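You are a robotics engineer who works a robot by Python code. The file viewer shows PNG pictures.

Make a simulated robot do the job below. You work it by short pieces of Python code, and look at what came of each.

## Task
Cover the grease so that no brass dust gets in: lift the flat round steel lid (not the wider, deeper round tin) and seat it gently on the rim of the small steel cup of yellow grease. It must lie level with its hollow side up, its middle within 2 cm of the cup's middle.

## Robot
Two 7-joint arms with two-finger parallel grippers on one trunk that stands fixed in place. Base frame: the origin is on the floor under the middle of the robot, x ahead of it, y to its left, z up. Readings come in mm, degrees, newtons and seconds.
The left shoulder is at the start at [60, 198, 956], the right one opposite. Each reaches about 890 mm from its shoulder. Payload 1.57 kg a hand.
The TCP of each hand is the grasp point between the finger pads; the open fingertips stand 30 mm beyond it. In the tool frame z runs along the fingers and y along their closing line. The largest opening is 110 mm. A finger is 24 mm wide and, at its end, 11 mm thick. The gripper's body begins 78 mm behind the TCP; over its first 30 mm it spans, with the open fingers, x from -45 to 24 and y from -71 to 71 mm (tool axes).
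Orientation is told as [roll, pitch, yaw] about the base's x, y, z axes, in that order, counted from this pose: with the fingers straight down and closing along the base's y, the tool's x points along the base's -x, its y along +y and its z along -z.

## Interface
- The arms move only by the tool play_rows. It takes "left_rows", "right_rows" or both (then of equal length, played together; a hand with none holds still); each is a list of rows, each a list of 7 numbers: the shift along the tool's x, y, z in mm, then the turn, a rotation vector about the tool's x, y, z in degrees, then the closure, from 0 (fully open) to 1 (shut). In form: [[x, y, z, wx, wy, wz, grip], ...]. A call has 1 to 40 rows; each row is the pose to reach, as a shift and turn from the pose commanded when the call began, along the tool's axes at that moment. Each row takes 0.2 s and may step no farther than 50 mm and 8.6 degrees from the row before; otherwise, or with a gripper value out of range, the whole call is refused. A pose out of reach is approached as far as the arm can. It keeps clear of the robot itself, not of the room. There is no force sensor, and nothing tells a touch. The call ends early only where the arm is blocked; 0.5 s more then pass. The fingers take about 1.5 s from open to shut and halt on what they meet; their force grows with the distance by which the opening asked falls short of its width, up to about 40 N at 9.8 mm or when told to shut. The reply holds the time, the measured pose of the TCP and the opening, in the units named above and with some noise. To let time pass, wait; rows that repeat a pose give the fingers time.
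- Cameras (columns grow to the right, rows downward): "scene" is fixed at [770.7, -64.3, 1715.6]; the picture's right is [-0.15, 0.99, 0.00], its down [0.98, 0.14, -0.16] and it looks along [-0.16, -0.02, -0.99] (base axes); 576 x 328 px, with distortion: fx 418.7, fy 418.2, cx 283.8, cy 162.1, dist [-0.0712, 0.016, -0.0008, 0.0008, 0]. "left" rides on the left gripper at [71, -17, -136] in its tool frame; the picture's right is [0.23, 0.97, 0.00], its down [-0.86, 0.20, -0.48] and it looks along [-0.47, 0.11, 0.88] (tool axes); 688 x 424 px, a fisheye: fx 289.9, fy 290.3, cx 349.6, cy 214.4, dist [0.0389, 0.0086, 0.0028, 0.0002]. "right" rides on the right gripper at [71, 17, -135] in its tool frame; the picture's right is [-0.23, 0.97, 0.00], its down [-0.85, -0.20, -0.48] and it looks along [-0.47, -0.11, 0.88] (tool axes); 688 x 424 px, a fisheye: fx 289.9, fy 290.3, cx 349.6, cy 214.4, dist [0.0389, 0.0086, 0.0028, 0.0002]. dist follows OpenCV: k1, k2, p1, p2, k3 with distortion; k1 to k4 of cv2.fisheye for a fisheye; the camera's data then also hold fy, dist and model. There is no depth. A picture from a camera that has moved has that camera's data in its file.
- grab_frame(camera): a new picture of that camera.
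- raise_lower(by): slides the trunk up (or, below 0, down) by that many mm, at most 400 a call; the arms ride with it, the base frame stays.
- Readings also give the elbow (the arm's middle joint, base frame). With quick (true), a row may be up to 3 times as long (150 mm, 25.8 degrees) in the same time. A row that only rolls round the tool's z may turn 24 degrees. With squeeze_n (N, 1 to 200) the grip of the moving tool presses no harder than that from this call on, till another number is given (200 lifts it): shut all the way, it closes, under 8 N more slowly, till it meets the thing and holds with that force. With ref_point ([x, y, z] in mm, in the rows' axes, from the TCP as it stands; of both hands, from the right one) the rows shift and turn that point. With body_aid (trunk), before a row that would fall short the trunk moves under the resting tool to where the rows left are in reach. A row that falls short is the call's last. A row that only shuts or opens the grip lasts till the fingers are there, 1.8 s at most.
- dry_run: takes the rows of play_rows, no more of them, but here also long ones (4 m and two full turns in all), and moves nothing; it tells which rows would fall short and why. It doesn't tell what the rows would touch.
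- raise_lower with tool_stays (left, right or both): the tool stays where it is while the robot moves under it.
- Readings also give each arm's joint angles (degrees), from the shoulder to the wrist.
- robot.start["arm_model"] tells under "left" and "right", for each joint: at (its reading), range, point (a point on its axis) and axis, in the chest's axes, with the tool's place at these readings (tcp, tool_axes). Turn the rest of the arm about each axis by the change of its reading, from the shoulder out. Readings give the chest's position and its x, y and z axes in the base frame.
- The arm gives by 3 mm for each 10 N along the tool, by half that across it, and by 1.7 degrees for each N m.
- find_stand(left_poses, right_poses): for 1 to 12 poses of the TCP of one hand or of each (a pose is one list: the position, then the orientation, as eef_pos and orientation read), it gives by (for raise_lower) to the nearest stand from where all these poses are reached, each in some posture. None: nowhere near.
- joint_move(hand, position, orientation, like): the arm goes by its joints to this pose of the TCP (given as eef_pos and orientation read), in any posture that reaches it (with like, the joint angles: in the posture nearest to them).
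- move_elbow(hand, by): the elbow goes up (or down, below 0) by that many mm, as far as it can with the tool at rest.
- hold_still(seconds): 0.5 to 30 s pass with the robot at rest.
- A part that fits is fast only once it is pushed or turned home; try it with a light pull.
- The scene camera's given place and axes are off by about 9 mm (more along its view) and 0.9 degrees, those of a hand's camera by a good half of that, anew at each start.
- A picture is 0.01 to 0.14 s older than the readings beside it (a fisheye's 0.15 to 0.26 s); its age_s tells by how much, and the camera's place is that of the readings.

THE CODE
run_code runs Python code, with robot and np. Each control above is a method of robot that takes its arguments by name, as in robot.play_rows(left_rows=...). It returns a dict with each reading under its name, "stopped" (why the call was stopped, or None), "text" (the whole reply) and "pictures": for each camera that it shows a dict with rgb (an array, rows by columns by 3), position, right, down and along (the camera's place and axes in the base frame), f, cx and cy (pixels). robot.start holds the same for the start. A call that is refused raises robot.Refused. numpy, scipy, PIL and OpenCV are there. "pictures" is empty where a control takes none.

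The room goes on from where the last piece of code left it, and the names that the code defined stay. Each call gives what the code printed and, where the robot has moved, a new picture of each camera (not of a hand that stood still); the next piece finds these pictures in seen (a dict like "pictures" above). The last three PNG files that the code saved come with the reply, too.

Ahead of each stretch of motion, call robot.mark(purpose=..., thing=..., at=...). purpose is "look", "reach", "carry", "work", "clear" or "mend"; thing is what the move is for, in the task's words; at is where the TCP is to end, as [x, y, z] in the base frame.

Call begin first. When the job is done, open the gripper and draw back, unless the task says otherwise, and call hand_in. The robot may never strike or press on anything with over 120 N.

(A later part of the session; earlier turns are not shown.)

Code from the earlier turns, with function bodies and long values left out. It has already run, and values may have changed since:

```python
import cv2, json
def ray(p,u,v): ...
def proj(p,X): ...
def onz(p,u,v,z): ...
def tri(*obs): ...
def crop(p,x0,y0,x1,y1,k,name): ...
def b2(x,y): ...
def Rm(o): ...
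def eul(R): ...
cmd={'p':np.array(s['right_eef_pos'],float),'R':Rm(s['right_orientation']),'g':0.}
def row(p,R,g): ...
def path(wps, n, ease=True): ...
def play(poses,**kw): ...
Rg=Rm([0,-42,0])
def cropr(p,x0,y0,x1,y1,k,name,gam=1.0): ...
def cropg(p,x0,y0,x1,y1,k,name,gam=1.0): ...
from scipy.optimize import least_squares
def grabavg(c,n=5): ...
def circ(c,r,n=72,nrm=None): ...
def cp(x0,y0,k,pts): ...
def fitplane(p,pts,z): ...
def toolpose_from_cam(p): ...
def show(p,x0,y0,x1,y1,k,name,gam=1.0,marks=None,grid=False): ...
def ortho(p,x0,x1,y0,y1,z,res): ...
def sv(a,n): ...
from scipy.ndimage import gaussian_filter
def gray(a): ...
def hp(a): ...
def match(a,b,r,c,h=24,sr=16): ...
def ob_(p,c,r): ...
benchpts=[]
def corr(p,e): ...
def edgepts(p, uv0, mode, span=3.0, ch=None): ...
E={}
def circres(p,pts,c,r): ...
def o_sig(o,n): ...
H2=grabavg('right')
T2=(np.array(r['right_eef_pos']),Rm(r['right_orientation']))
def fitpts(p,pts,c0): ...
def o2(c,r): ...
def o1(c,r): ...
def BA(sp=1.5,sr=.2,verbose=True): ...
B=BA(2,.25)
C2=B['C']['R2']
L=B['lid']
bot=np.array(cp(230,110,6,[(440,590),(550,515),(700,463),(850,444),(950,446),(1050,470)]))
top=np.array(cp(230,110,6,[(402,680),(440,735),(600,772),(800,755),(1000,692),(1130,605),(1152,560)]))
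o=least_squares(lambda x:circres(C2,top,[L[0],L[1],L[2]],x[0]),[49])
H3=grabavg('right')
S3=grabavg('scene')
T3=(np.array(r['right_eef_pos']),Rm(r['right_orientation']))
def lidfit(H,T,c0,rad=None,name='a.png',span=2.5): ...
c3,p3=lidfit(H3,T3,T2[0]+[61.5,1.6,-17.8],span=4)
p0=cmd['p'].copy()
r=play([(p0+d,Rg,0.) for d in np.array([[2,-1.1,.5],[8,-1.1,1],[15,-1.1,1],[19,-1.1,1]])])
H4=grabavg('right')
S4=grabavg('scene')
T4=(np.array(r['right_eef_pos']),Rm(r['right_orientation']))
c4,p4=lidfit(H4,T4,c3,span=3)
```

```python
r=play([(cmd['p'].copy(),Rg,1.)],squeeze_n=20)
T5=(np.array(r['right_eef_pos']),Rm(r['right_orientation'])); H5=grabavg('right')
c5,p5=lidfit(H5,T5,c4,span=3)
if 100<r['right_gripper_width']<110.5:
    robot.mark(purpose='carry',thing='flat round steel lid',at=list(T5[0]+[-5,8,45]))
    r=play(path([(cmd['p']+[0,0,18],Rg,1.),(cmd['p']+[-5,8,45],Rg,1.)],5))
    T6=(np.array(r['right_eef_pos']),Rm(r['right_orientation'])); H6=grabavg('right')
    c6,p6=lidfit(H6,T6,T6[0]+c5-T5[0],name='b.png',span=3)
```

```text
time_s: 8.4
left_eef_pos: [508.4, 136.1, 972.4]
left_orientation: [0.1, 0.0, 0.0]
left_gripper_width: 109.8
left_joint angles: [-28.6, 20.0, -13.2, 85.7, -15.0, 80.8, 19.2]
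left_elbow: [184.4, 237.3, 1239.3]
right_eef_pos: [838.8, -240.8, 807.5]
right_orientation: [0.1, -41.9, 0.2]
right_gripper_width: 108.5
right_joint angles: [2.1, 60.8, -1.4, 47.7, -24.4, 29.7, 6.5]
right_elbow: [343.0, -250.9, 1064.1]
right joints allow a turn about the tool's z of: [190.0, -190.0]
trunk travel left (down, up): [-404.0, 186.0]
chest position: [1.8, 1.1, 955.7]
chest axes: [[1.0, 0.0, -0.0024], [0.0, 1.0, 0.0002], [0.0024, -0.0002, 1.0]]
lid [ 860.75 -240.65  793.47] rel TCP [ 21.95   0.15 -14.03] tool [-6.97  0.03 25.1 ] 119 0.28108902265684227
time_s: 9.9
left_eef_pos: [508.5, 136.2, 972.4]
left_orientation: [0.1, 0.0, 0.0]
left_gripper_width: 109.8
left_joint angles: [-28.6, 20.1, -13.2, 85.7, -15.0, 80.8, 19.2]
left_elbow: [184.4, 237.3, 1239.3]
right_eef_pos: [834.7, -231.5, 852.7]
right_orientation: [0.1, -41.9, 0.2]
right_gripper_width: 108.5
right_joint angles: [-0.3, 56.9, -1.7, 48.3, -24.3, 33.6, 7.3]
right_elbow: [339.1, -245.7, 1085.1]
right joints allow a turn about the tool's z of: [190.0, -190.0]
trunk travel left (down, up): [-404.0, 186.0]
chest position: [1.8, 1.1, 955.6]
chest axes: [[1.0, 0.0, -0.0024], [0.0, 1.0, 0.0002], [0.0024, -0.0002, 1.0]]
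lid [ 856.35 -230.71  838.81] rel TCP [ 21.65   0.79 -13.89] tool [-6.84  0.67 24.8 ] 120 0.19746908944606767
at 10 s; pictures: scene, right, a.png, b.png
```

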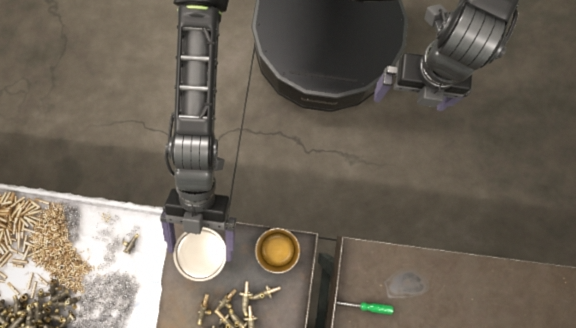

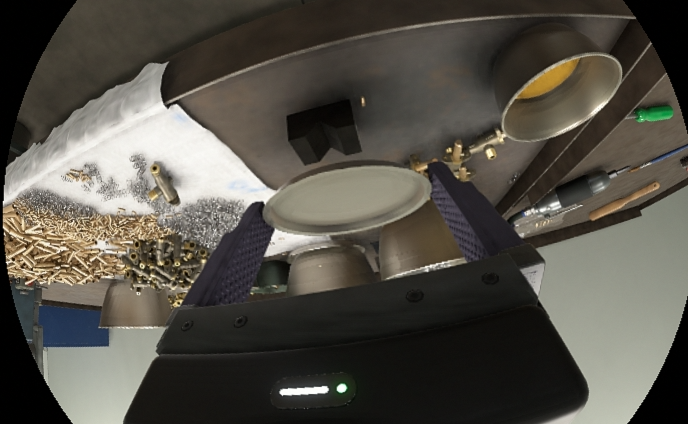

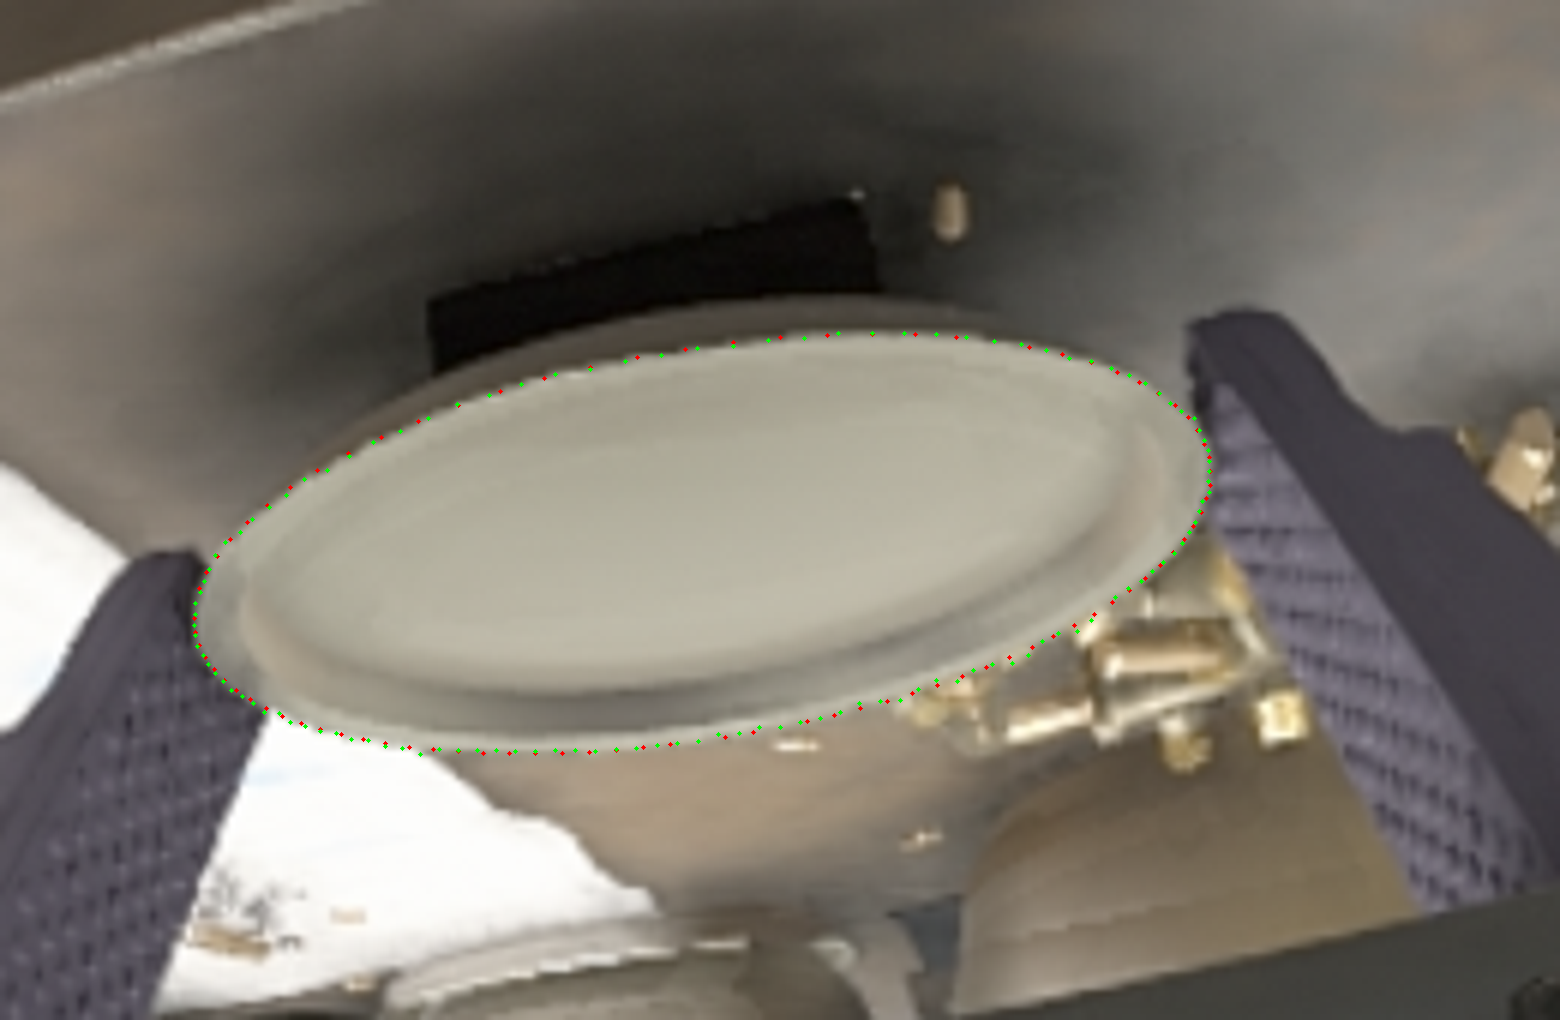

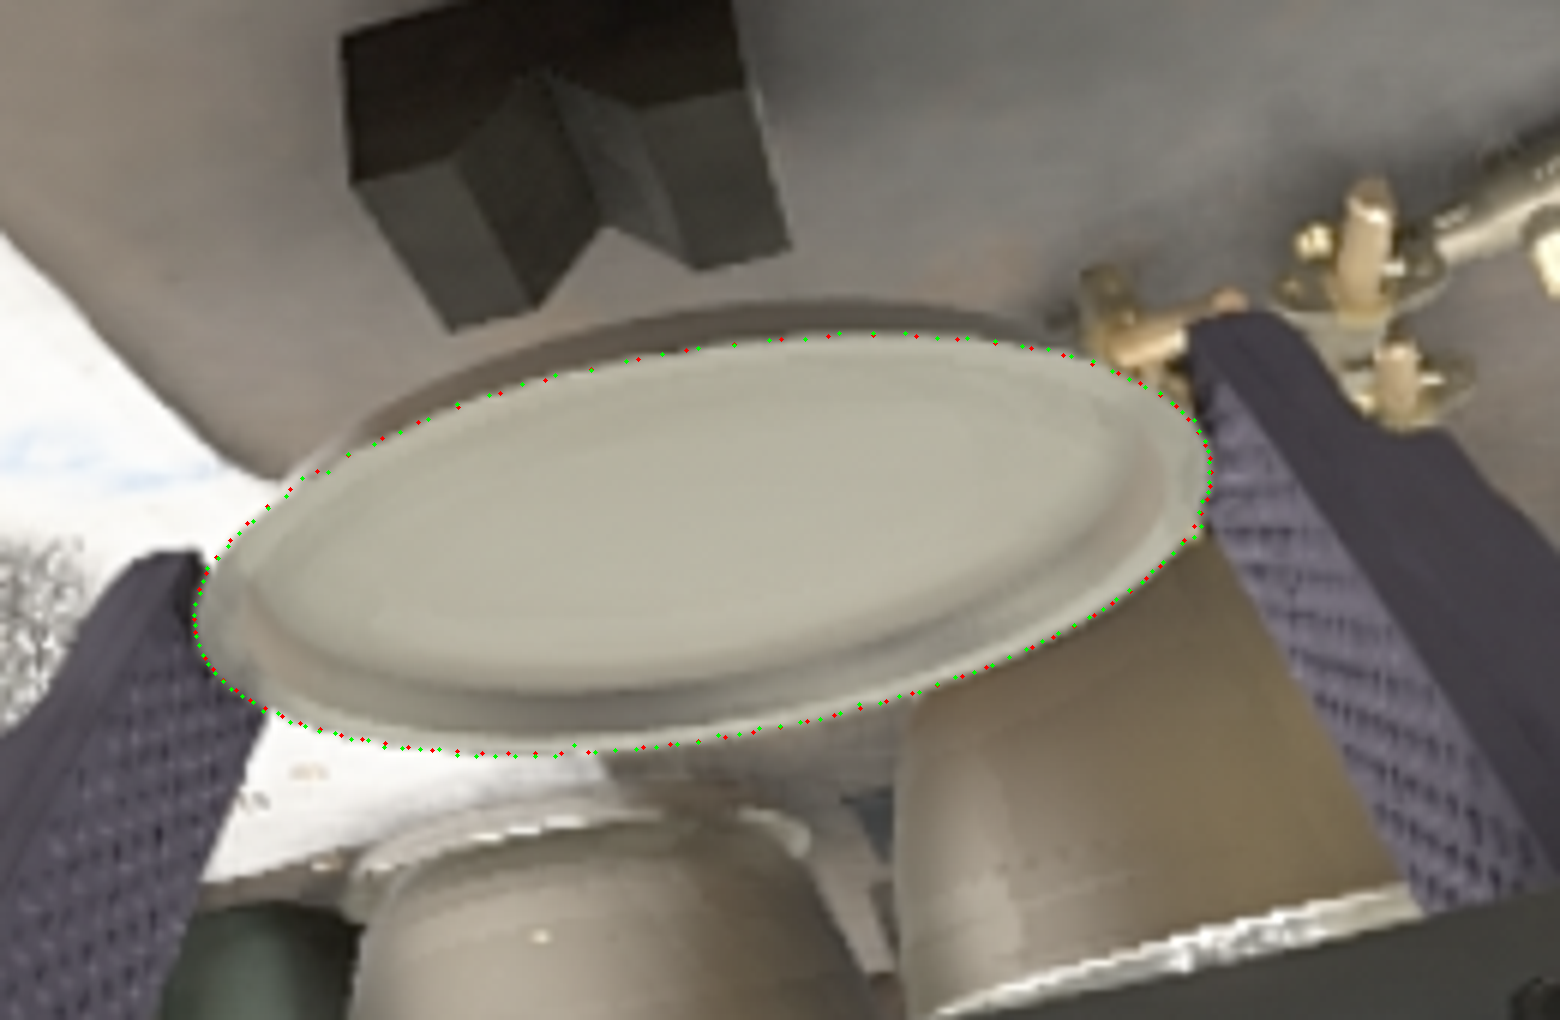

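```python
C6=corr(H6,B['eR'])
pc=edgepts(H6,proj(C6,circ([828.7,-77,804.6],B['cup'][3],72)),'ridge',3)
o=least_squares(lambda x:circres(C6,pc,x,B['cup'][3]),[828.7,-77,804.6],loss='cauchy',f_scale=.4); cup6=o.x; print('cup',cup6,len(pc),np.median(abs(o.fun)))
cupc=np.array([828.7,-77,804.6])
if np.linalg.norm(cup6-cupc)<5: cupc=(cupc+cup6)/2
rel=np.array([21.7,.4,-14.])
seat=cupc+[0,0,1+9.3]-rel; print('seat TCP',seat)
off=cmd['p']-T6[0]; print(off)
robot.mark(purpose='carry',thing='flat round steel lid',at=list(seat))
hov=seat+[0,0,12]
r=play(path([(np.array([820,-160,860])+off,Rg,1.),(hov+[1,-10,12]+off,Rg,1.),(hov+off,Rg,1.)],11))
T7=(np.array(r['right_eef_pos']),Rm(r['right_orientation'])); H7=grabavg('right'); S7=grabavg('scene')
c7,p7=lidfit(H7,T7,T7[0]+rel,name='a.png',span=3)
C7=corr(H7,B['eR'])
show(H7,230,90,490,260,6,'a.png',0.7,[proj(C7,circ(c7,B['lid'][3])),proj(C7,circ(cupc,B['cup'][3]))])
show(S7,200,190,360,300,8,'b.png',0.8,[E['cup','S']])
```

```text
cup [828.47 -77.57 806.13] 26 0.38316133362159394
seat TCP [806.88 -77.68 829.67]
[ 1.4 -1.8 -1.1]
time_s: 12.5
left_eef_pos: [508.5, 136.4, 972.6]
left_orientation: [0.1, 0.0, 0.0]
left_gripper_width: 109.8
left_joint angles: [-28.6, 20.1, -13.2, 85.6, -15.0, 80.8, 19.2]
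left_elbow: [184.4, 237.3, 1239.3]
right_eef_pos: [805.9, -78.8, 843.0]
right_orientation: [0.0, -41.9, 0.3]
right_gripper_width: 108.5
right_joint angles: [-20.0, 58.0, -13.6, 58.1, -29.5, 29.9, 29.9]
right_elbow: [324.2, -163.0, 1110.6]
right joints allow a turn about the tool's z of: [180.0, -220.0]
trunk travel left (down, up): [-404.0, 186.0]
chest position: [1.7, 1.5, 955.7]
chest axes: [[1.0, 0.0, -0.0023], [0.0, 1.0, -0.0002], [0.0023, 0.0002, 1.0]]
lid [826.   -78.05 830.17] rel TCP [ 20.1    0.75 -12.83] tool [-6.39  0.64 22.98] 119 0.2823143581369584
at 12 s; pictures: scene, right, a.png, b.png
```

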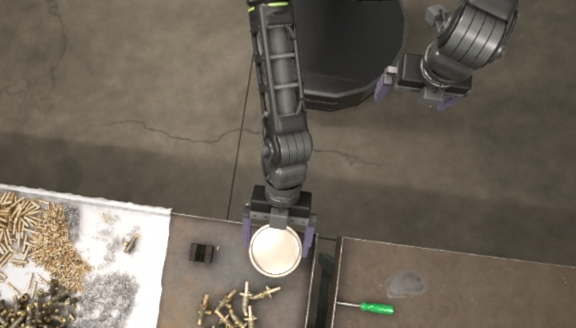

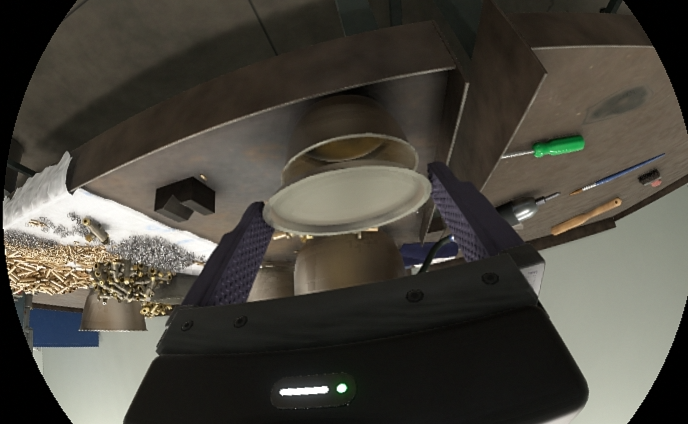

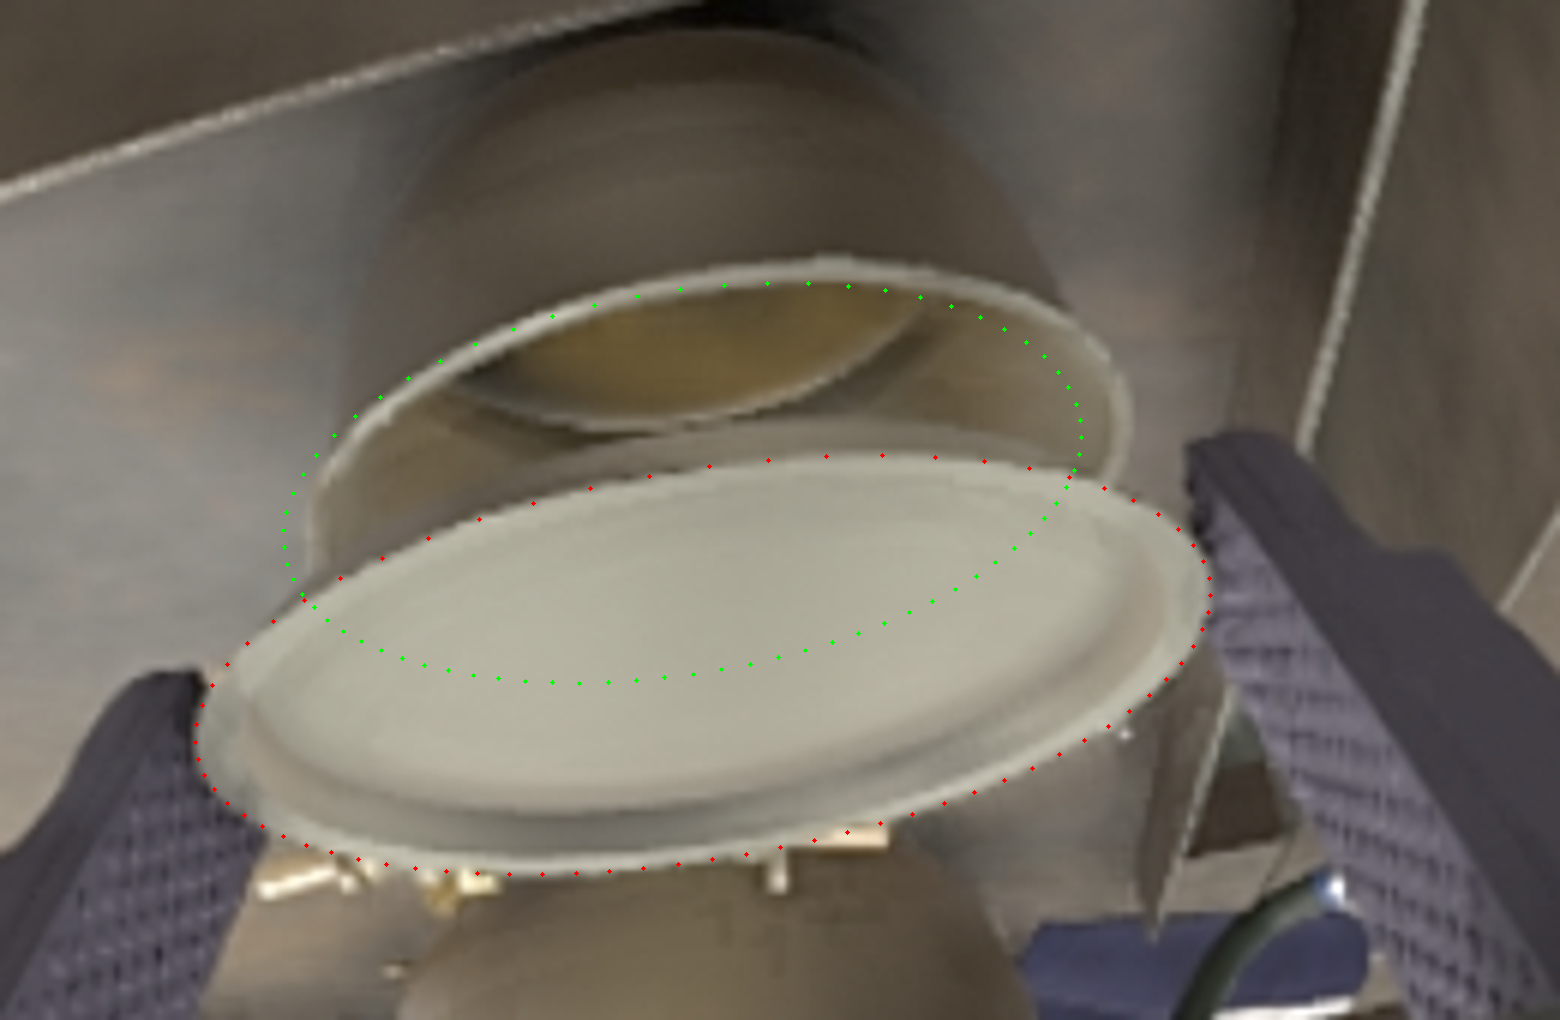

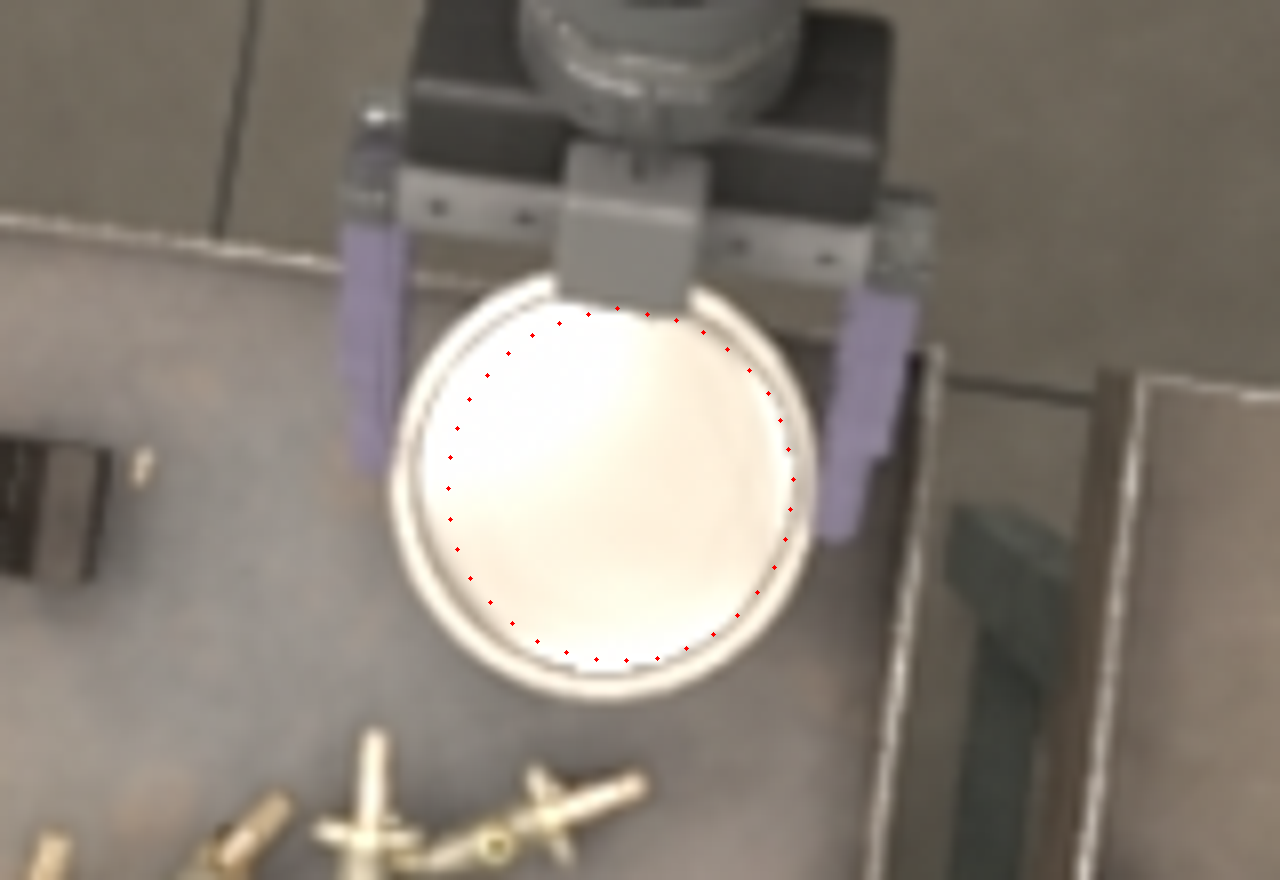

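```python
cup7=cp(230,90,6,[(315,545),(322,485),(380,415),(470,355),(560,316),(700,281),(830,266),(950,280),(1050,312),(1105,360),(1123,410),(1113,465)])
x=fitpts(C7,cup7,B['cup']); 
pc=edgepts(H7,proj(C7,circ(x,B['cup'][3],120)),'ridge',2)
uvl=proj(C7,circ(c7-[0,0,4],B['lid'][3]+1.5,60)).astype(np.float32); hull=cv2.convexHull(np.vstack([uvl,proj(C7,circ(c7-[0,0,10],46,60)).astype(np.float32)]))
pc=np.array([q for q in pc if cv2.pointPolygonTest(hull,(float(q[0]),float(q[1])),True)<-2])
o=least_squares(lambda x:circres(C7,pc,x,B['cup'][3]),x,loss='cauchy',f_scale=.4); print('hand: cup',o.x,'cup-lid',o.x-c7,len(pc),np.median(abs(o.fun)))
cup7c=o.x
CS=B['C']['S']; CS7=dict(CS); CS7['rgb']=S7['rgb']
zl=B['cup'][2]+c7[2]-cup7c[2]
x=onz(CS,200+605/8-.5,190+484/8-.5,zl)
pl=edgepts(CS7,proj(CS,circ(x,54.6,72)),'out',2); pl=pl[(pl[:,1]>230)&~((abs(pl[:,0]-276)>23)&(pl[:,1]<260))]
o=least_squares(lambda x:circres(CS,pl,[x[0],x[1],zl],x[2]),[x[0],x[1],54.6],loss='cauchy',f_scale=.3); print('scene: lid',o.x,'cup-lid',B['cup'][:2]-o.x[:2])
# underside of the lid
bot=np.array(cp(230,90,6,[(420,527),(520,477),(640,440),(760,421),(870,418),(980,431),(1040,448)]))
o=least_squares(lambda x:circres(C7,bot,[c7[0],c7[1],x[0]],x[1]),[820,45]); print('bottom dz,r',o.x[0]-c7[2],o.x[1],o.fun)
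show(H7,260,110,450,240,8,'a.png',0.6,[pc,bot])
```

```text
hand: cup [824.49 -72.83 807.99] cup-lid [ -1.51   5.22 -22.18] 52 0.19644556468113883
scene: lid [823.73 -78.62  54.77] cup-lid [2.14 3.75]
bottom dz,r -5.585741082999334 49.9211303374466 [ 2.6   0.75 -0.42 -0.91 -0.96 -0.69 -0.37]
at 12 s; pictures: a.png
```

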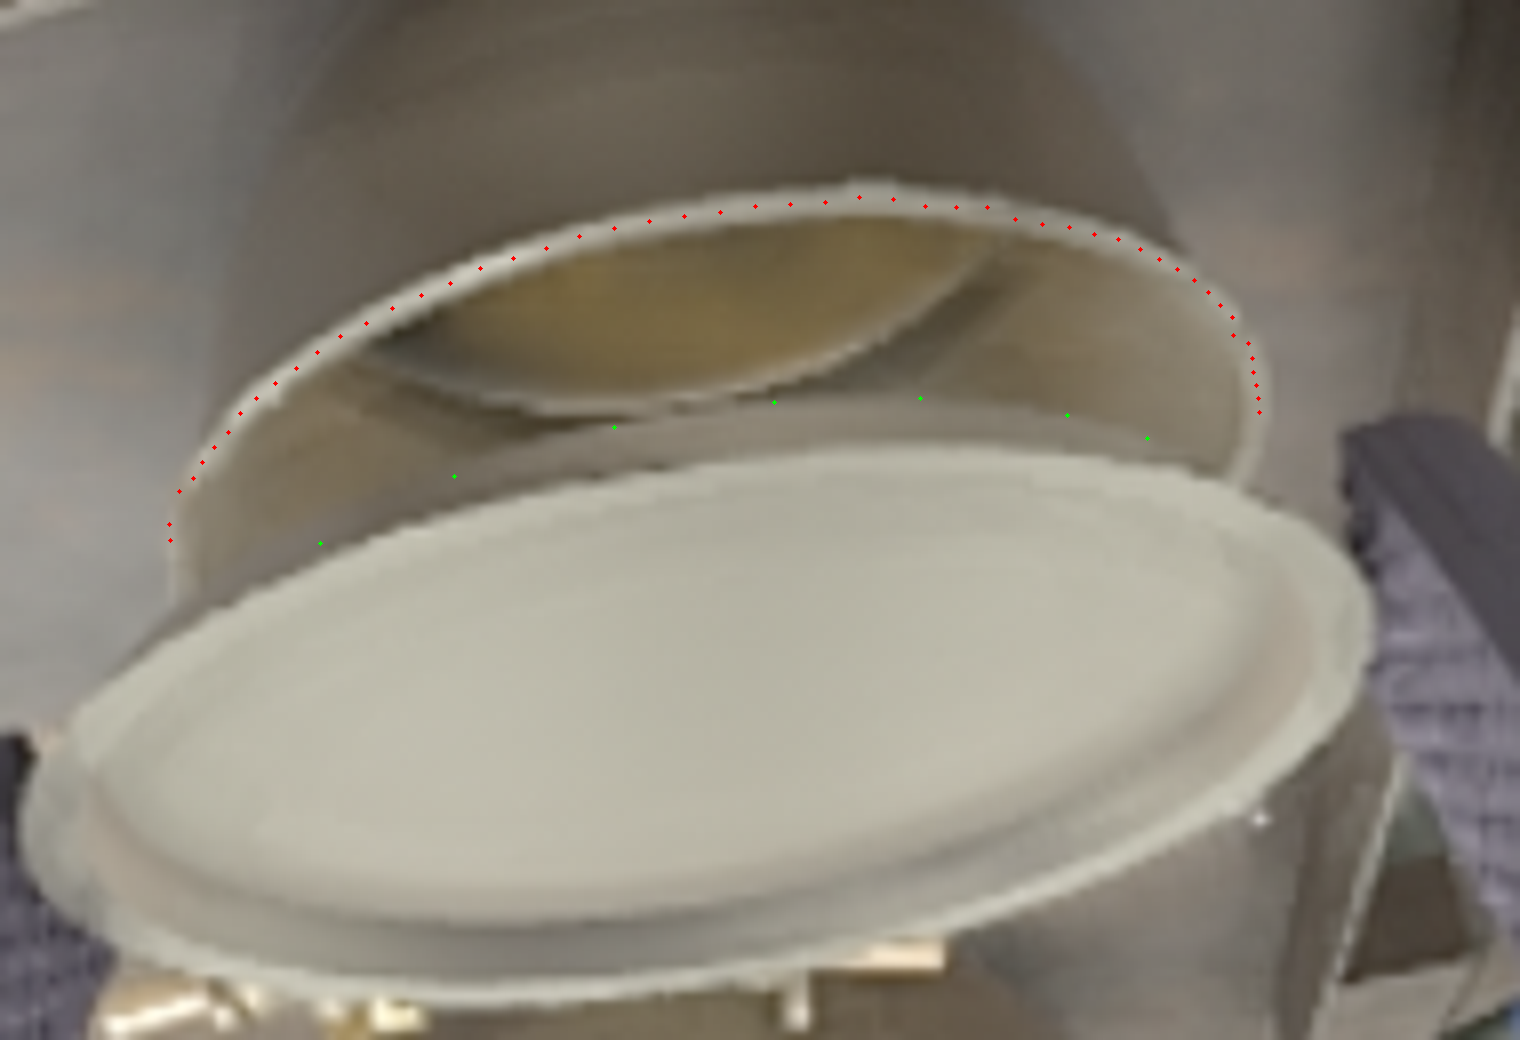

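```python
p0=cmd['p'].copy()
robot.mark(purpose='carry',thing='flat round steel lid',at=list(T7[0]+[1,4.5,-14]))
r=play([(p0+d,Rg,1.) for d in np.array([[.4,1.8,-1.5],[.9,3.8,-5],[1,4.5,-8.5],[1,4.5,-11],[1,4.5,-12]])])
T8=(np.array(r['right_eef_pos']),Rm(r['right_orientation'])); H8=grabavg('right'); S8=grabavg('scene')
c8,p8=lidfit(H8,T8,T8[0]+c7-T7[0],name='a.png',span=3)
C8=corr(H8,B['eR'])
def scenelid(Sx,zl):
    CSx=dict(CS); CSx['rgb']=Sx['rgb']; x=B['cup'][:2]
    for sp in(3,2):
        pl=edgepts(CSx,proj(CS,circ([x[0],x[1],zl],54.6,72)),'out',sp); pl=pl[(pl[:,1]>231)&~((abs(pl[:,0]-277)>23)&(pl[:,1]<260))]
        o=least_squares(lambda x:circres(CS,pl,[x[0],x[1],zl],x[2]),[x[0],x[1],54.6],loss='cauchy',f_scale=.3); x=o.x
    print('scene: lid',o.x,'cup-lid',B['cup'][:2]-o.x[:2])
scenelid(S8,B['cup'][2]+11.5)
show(H8,255,110,445,245,8,'a.png',0.6,[proj(C8,circ(cup7c,B['cup'][3]))])
show(S8,200,190,360,300,8,'b.png',0.8,[E['cup','S']])
```

```text
time_s: 14.5
left_eef_pos: [508.5, 136.4, 972.7]
left_orientation: [0.1, 0.0, 0.0]
left_gripper_width: 109.8
left_joint angles: [-28.6, 20.1, -13.2, 85.6, -15.0, 80.8, 19.2]
left_elbow: [184.4, 237.3, 1239.3]
right_eef_pos: [807.5, -75.8, 828.8]
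right_orientation: [0.1, -42.2, 0.1]
right_gripper_width: 108.5
right_joint angles: [-20.2, 59.4, -14.5, 58.4, -29.8, 28.0, 31.2]
right_elbow: [325.5, -159.7, 1108.1]
right joints allow a turn about the tool's z of: [180.0, -220.0]
trunk travel left (down, up): [-404.0, 186.0]
chest position: [1.7, 1.5, 955.7]
chest axes: [[1.0, 0.0, -0.0023], [0.0, 1.0, -0.0002], [0.0023, 0.0002, 1.0]]
lid [827.75 -75.07 815.51] rel TCP [ 20.25   0.73 -13.29] tool [-6.07  0.65 23.44] 120 0.18321562165538835
scene: lid [825.1  -75.73  54.61] cup-lid [0.77 0.86]
at 15 s; pictures: scene, right, a.png, b.png
```

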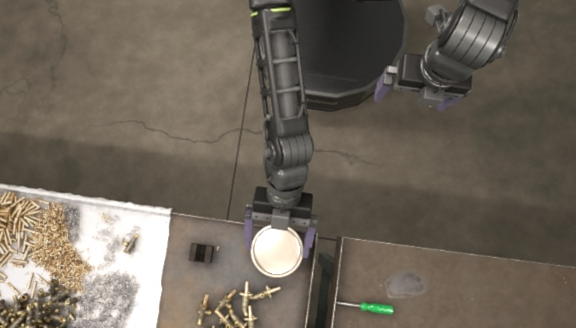

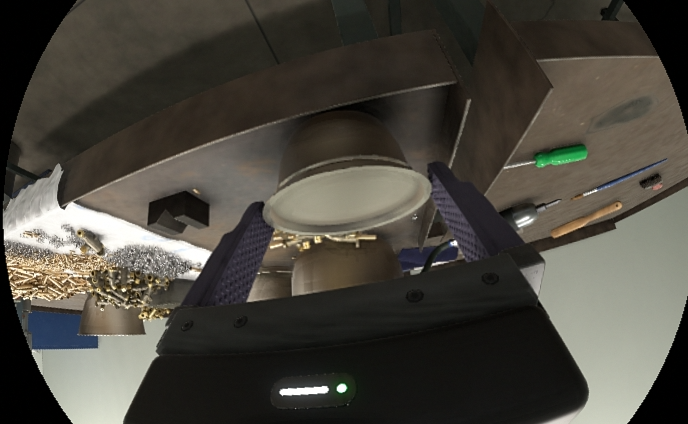

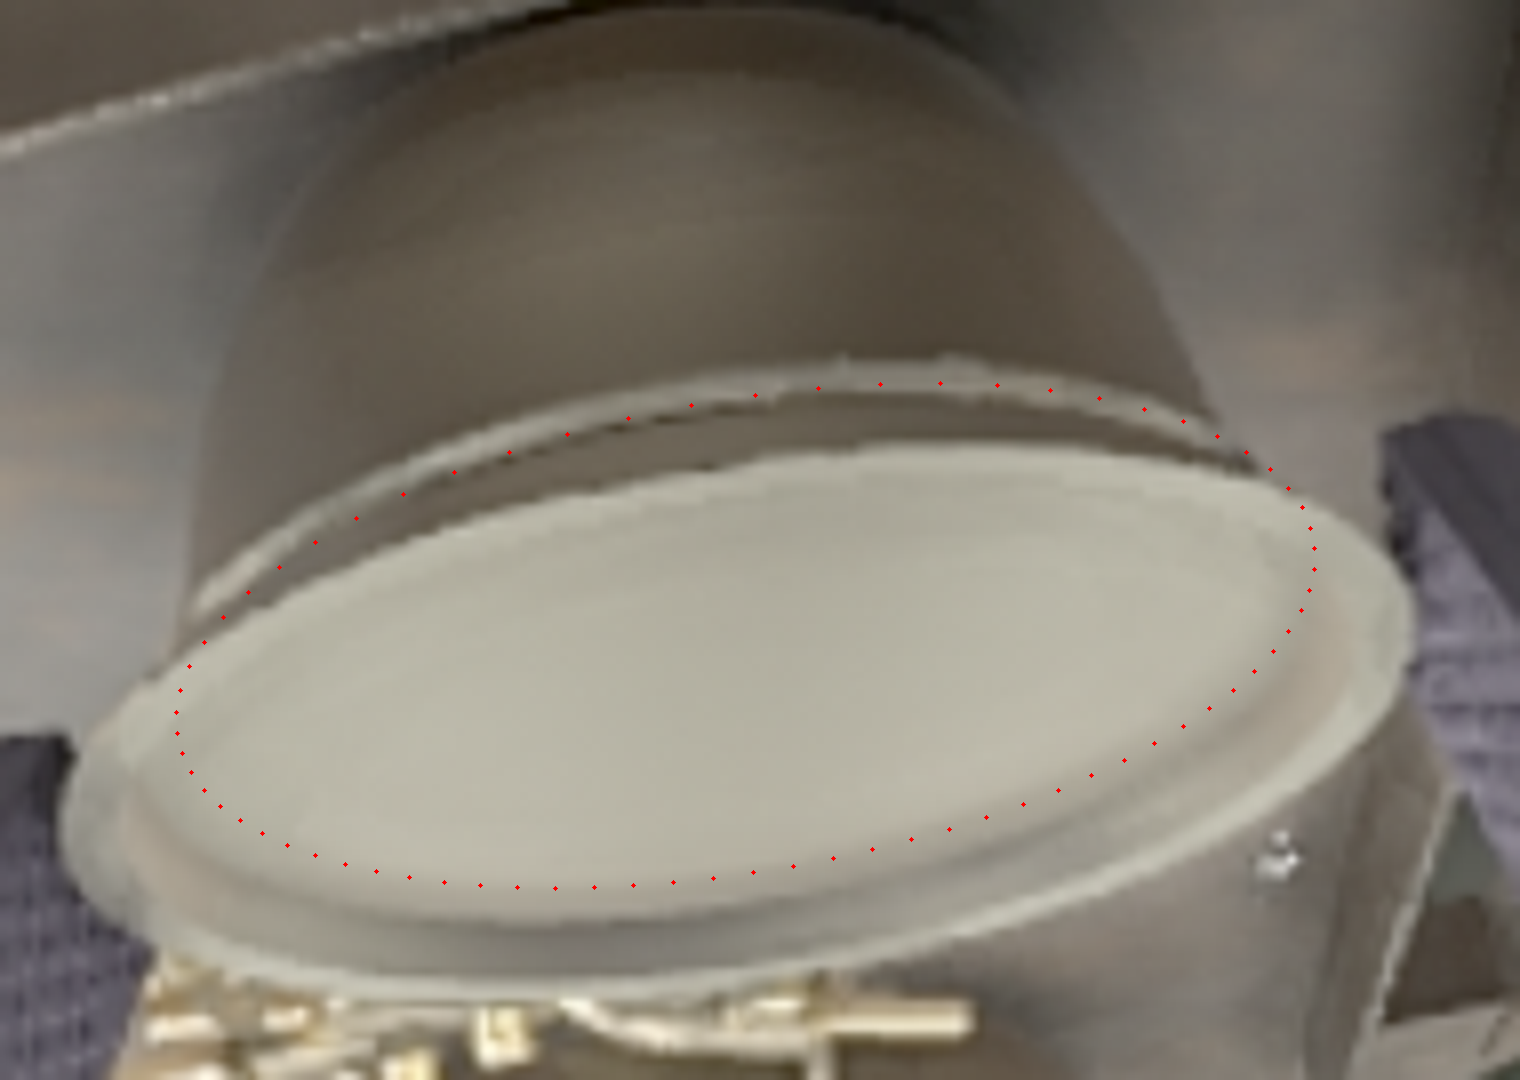

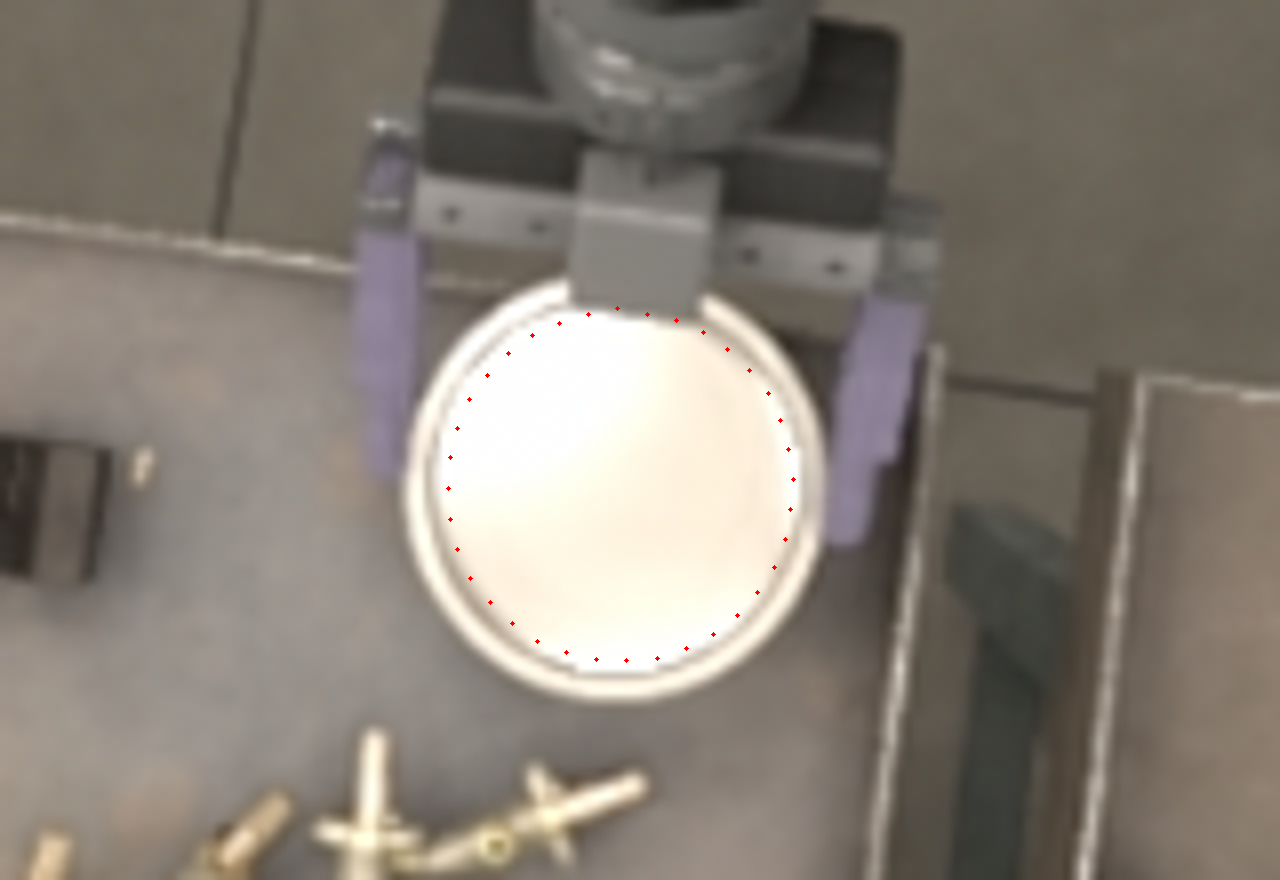

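```python
def rimfit(H,C,c,xy):
    uv=proj(C,circ([xy[0],xy[1],c[2]-9.5],B['cup'][3],180)); pc=edgepts(H,uv,'ridge',2.5)
    hull=cv2.convexHull(proj(C,circ(c,B['lid'][3],90)).astype(np.float32))
    pc=np.array([q for q in pc if cv2.pointPolygonTest(hull,(float(q[0]),float(q[1])),True)<-4])
    o=least_squares(lambda x:circres(C,pc,[xy[0],x[0],x[1]],B['cup'][3]),[xy[1],c[2]-9.5],loss='cauchy',f_scale=.4)
    print('cup-lid y,z',o.x-c[1:],len(pc),np.median(abs(o.fun))); return pc
pc8=rimfit(H8,C8,c8,c8[:2]+[.8,.8])
p0=cmd['p'].copy()
r=play([(p0+d,Rg,1.) for d in np.array([[.3,.4,-1],[.5,.7,-2]])])
T9=(np.array(r['right_eef_pos']),Rm(r['right_orientation'])); H9=grabavg('right'); S9=grabavg('scene')
c9,p9=lidfit(H9,T9,T9[0]+c8-T8[0],name='a.png',span=3)
C9=corr(H9,B['eR']); scenelid(S9,B['cup'][2]+9.5)
pc9=rimfit(H9,C9,c9,c9[:2]+[.5,.3])
show(H9,255,110,445,245,8,'a.png',0.6,[pc8])
```

```text
cup-lid y,z [  0.95 -10.29] 26 0.34213235352289284
time_s: 15.1
left_eef_pos: [508.3, 136.3, 972.7]
left_orientation: [0.1, 0.0, 0.0]
left_gripper_width: 109.8
left_joint angles: [-28.6, 20.1, -13.2, 85.6, -15.0, 80.8, 19.2]
left_elbow: [184.4, 237.3, 1239.3]
right_eef_pos: [807.7, -73.4, 829.6]
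right_orientation: [0.1, -42.3, 0.1]
right_gripper_width: 108.5
right_joint angles: [-20.2, 59.7, -14.5, 57.9, -29.8, 28.1, 31.3]
right_elbow: [329.7, -156.9, 1105.9]
right joints allow a turn about the tool's z of: [180.0, -220.0]
trunk travel left (down, up): [-404.0, 186.0]
chest position: [1.5, 1.5, 955.7]
chest axes: [[1.0, 0.0, -0.0021], [0.0, 1.0, -0.0002], [0.0021, 0.0002, 1.0]]
lid [828.52 -75.27 816.98] rel TCP [ 20.82  -1.87 -12.62] tool [-6.9  -1.95 23.34] 120 0.19755786306859272
scene: lid [826.06 -74.84  54.73] cup-lid [-0.19 -0.03]
cup-lid y,z [ -0.22 -10.71] 17 0.15048287410998612
at 15 s; pictures: scene, a.png
```

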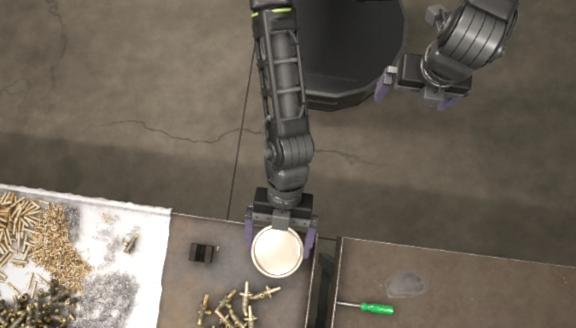

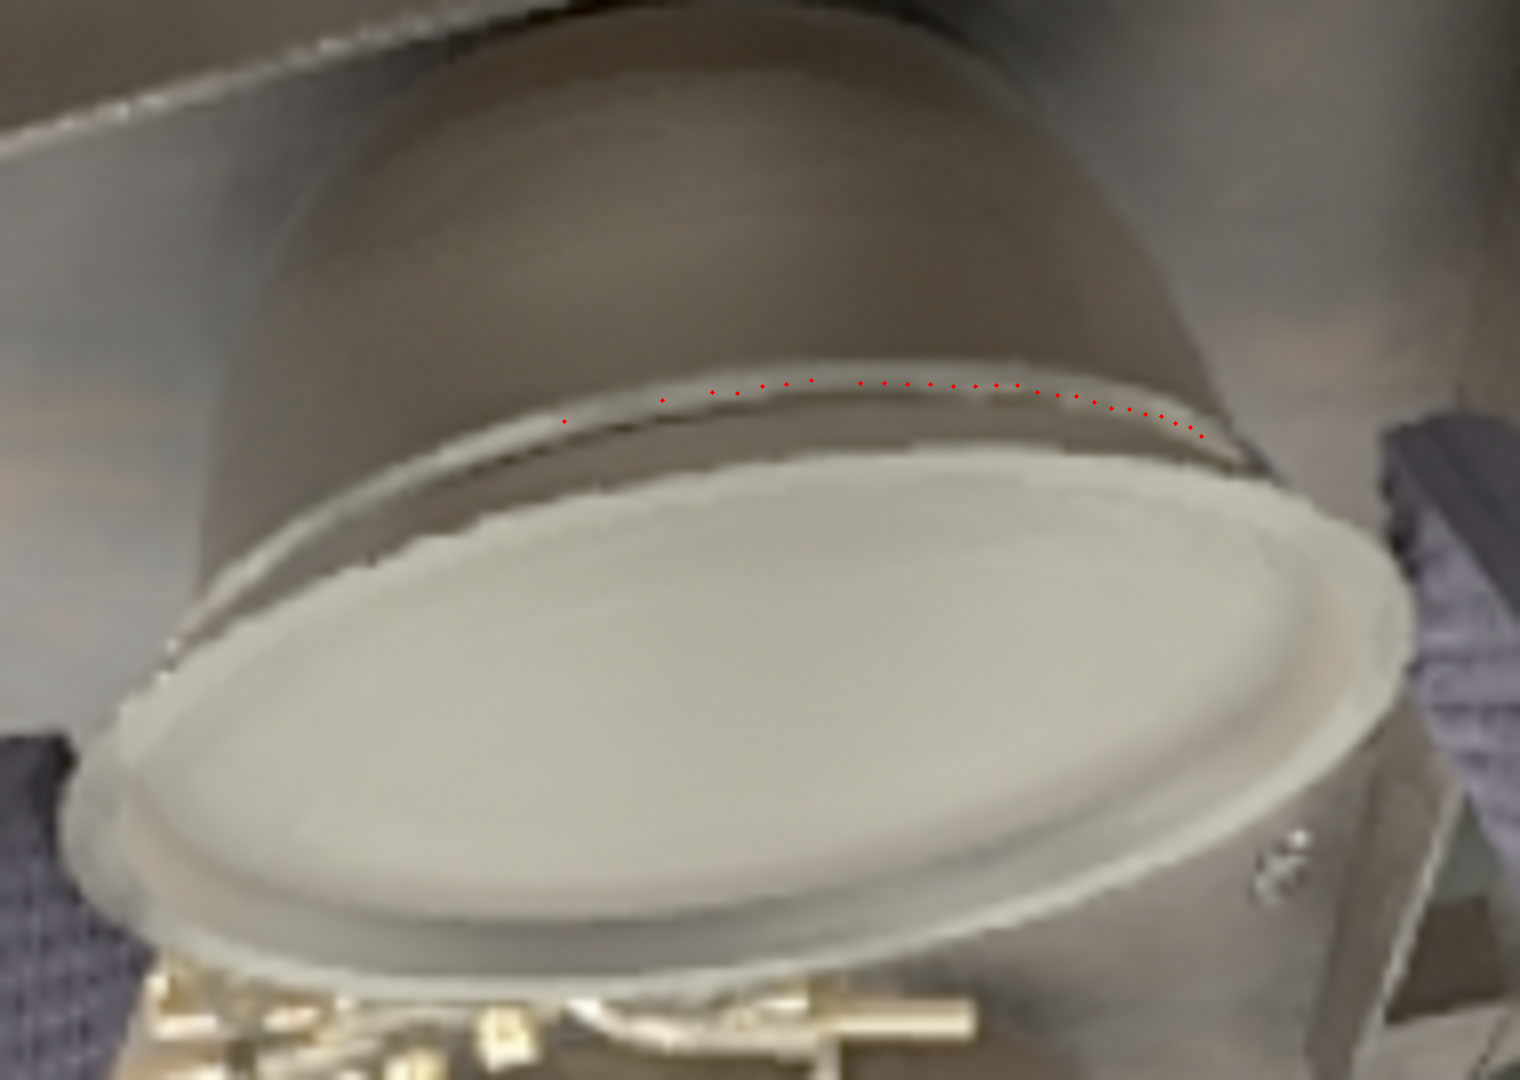

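```python
robot.mark(purpose='clear',thing='flat round steel lid',at=[735,-75,880])
r=play([(cmd['p'].copy(),Rg,0.)])
print(r['right_gripper_width'])
if r['right_gripper_width']>109.5:
    p0=cmd['p'].copy()
    r=play([(p0+d,Rg,0.) for d in np.array([[-2,0,0],[-6,0,0],[-11,0,0],[-16,0,0]])])
T10=(np.array(r['right_eef_pos']),Rm(r['right_orientation'])); H10=grabavg('right'); S10=grabavg('scene')
c10,p10=lidfit(H10,T10,c9,name='a.png',span=4)
scenelid(S10,B['cup'][2]+10)
show(S10,200,190,360,300,8,'b.png',0.8,[E['cup','S']])
```

```text
time_s: 15.7
left_eef_pos: [508.9, 135.2, 973.5]
left_orientation: [0.1, 0.0, 0.0]
left_gripper_width: 109.8
left_joint angles: [-28.6, 20.1, -13.2, 85.6, -15.0, 80.8, 19.2]
left_elbow: [184.4, 237.3, 1239.3]
right_eef_pos: [807.0, -73.3, 828.1]
right_orientation: [0.0, -42.2, 0.2]
right_gripper_width: 109.9
right_joint angles: [-20.2, 59.9, -14.5, 57.9, -29.8, 28.1, 31.3]
right_elbow: [330.5, -157.6, 1107.1]
right joints allow a turn about the tool's z of: [180.0, -220.0]
trunk travel left (down, up): [-404.0, 186.0]
chest position: [1.8, 1.5, 955.6]
chest axes: [[1.0, 0.0, -0.0024], [0.0, 1.0, -0.0003], [0.0024, 0.0003, 1.0]]
109.9
time_s: 17.0
left_eef_pos: [508.7, 135.1, 973.7]
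left_orientation: [0.1, 0.0, 0.0]
left_gripper_width: 109.8
left_joint angles: [-28.6, 20.1, -13.2, 85.6, -15.0, 80.8, 19.2]
left_elbow: [184.4, 237.3, 1239.3]
right_eef_pos: [792.1, -75.6, 828.4]
right_orientation: [0.1, -42.4, 0.2]
right_gripper_width: 109.9
right_joint angles: [-22.6, 56.6, -16.9, 64.8, -30.8, 24.9, 34.1]
right_elbow: [318.8, -154.7, 1123.4]
right joints allow a turn about the tool's z of: [190.0, -220.0]
trunk travel left (down, up): [-404.0, 186.0]
chest position: [1.7, 1.5, 955.7]
chest axes: [[1.0, 0.0, -0.0023], [0.0, 1.0, -0.0002], [0.0023, 0.0002, 1.0]]
lid [826.44 -74.8  815.71] rel TCP [ 34.34   0.8  -12.69] tool [-16.81   0.63  32.53] 118 0.22760511186144866
scene: lid [825.61 -74.57  54.72] cup-lid [ 0.26 -0.3 ]
at 17 s; pictures: scene, right, a.png, b.png
```

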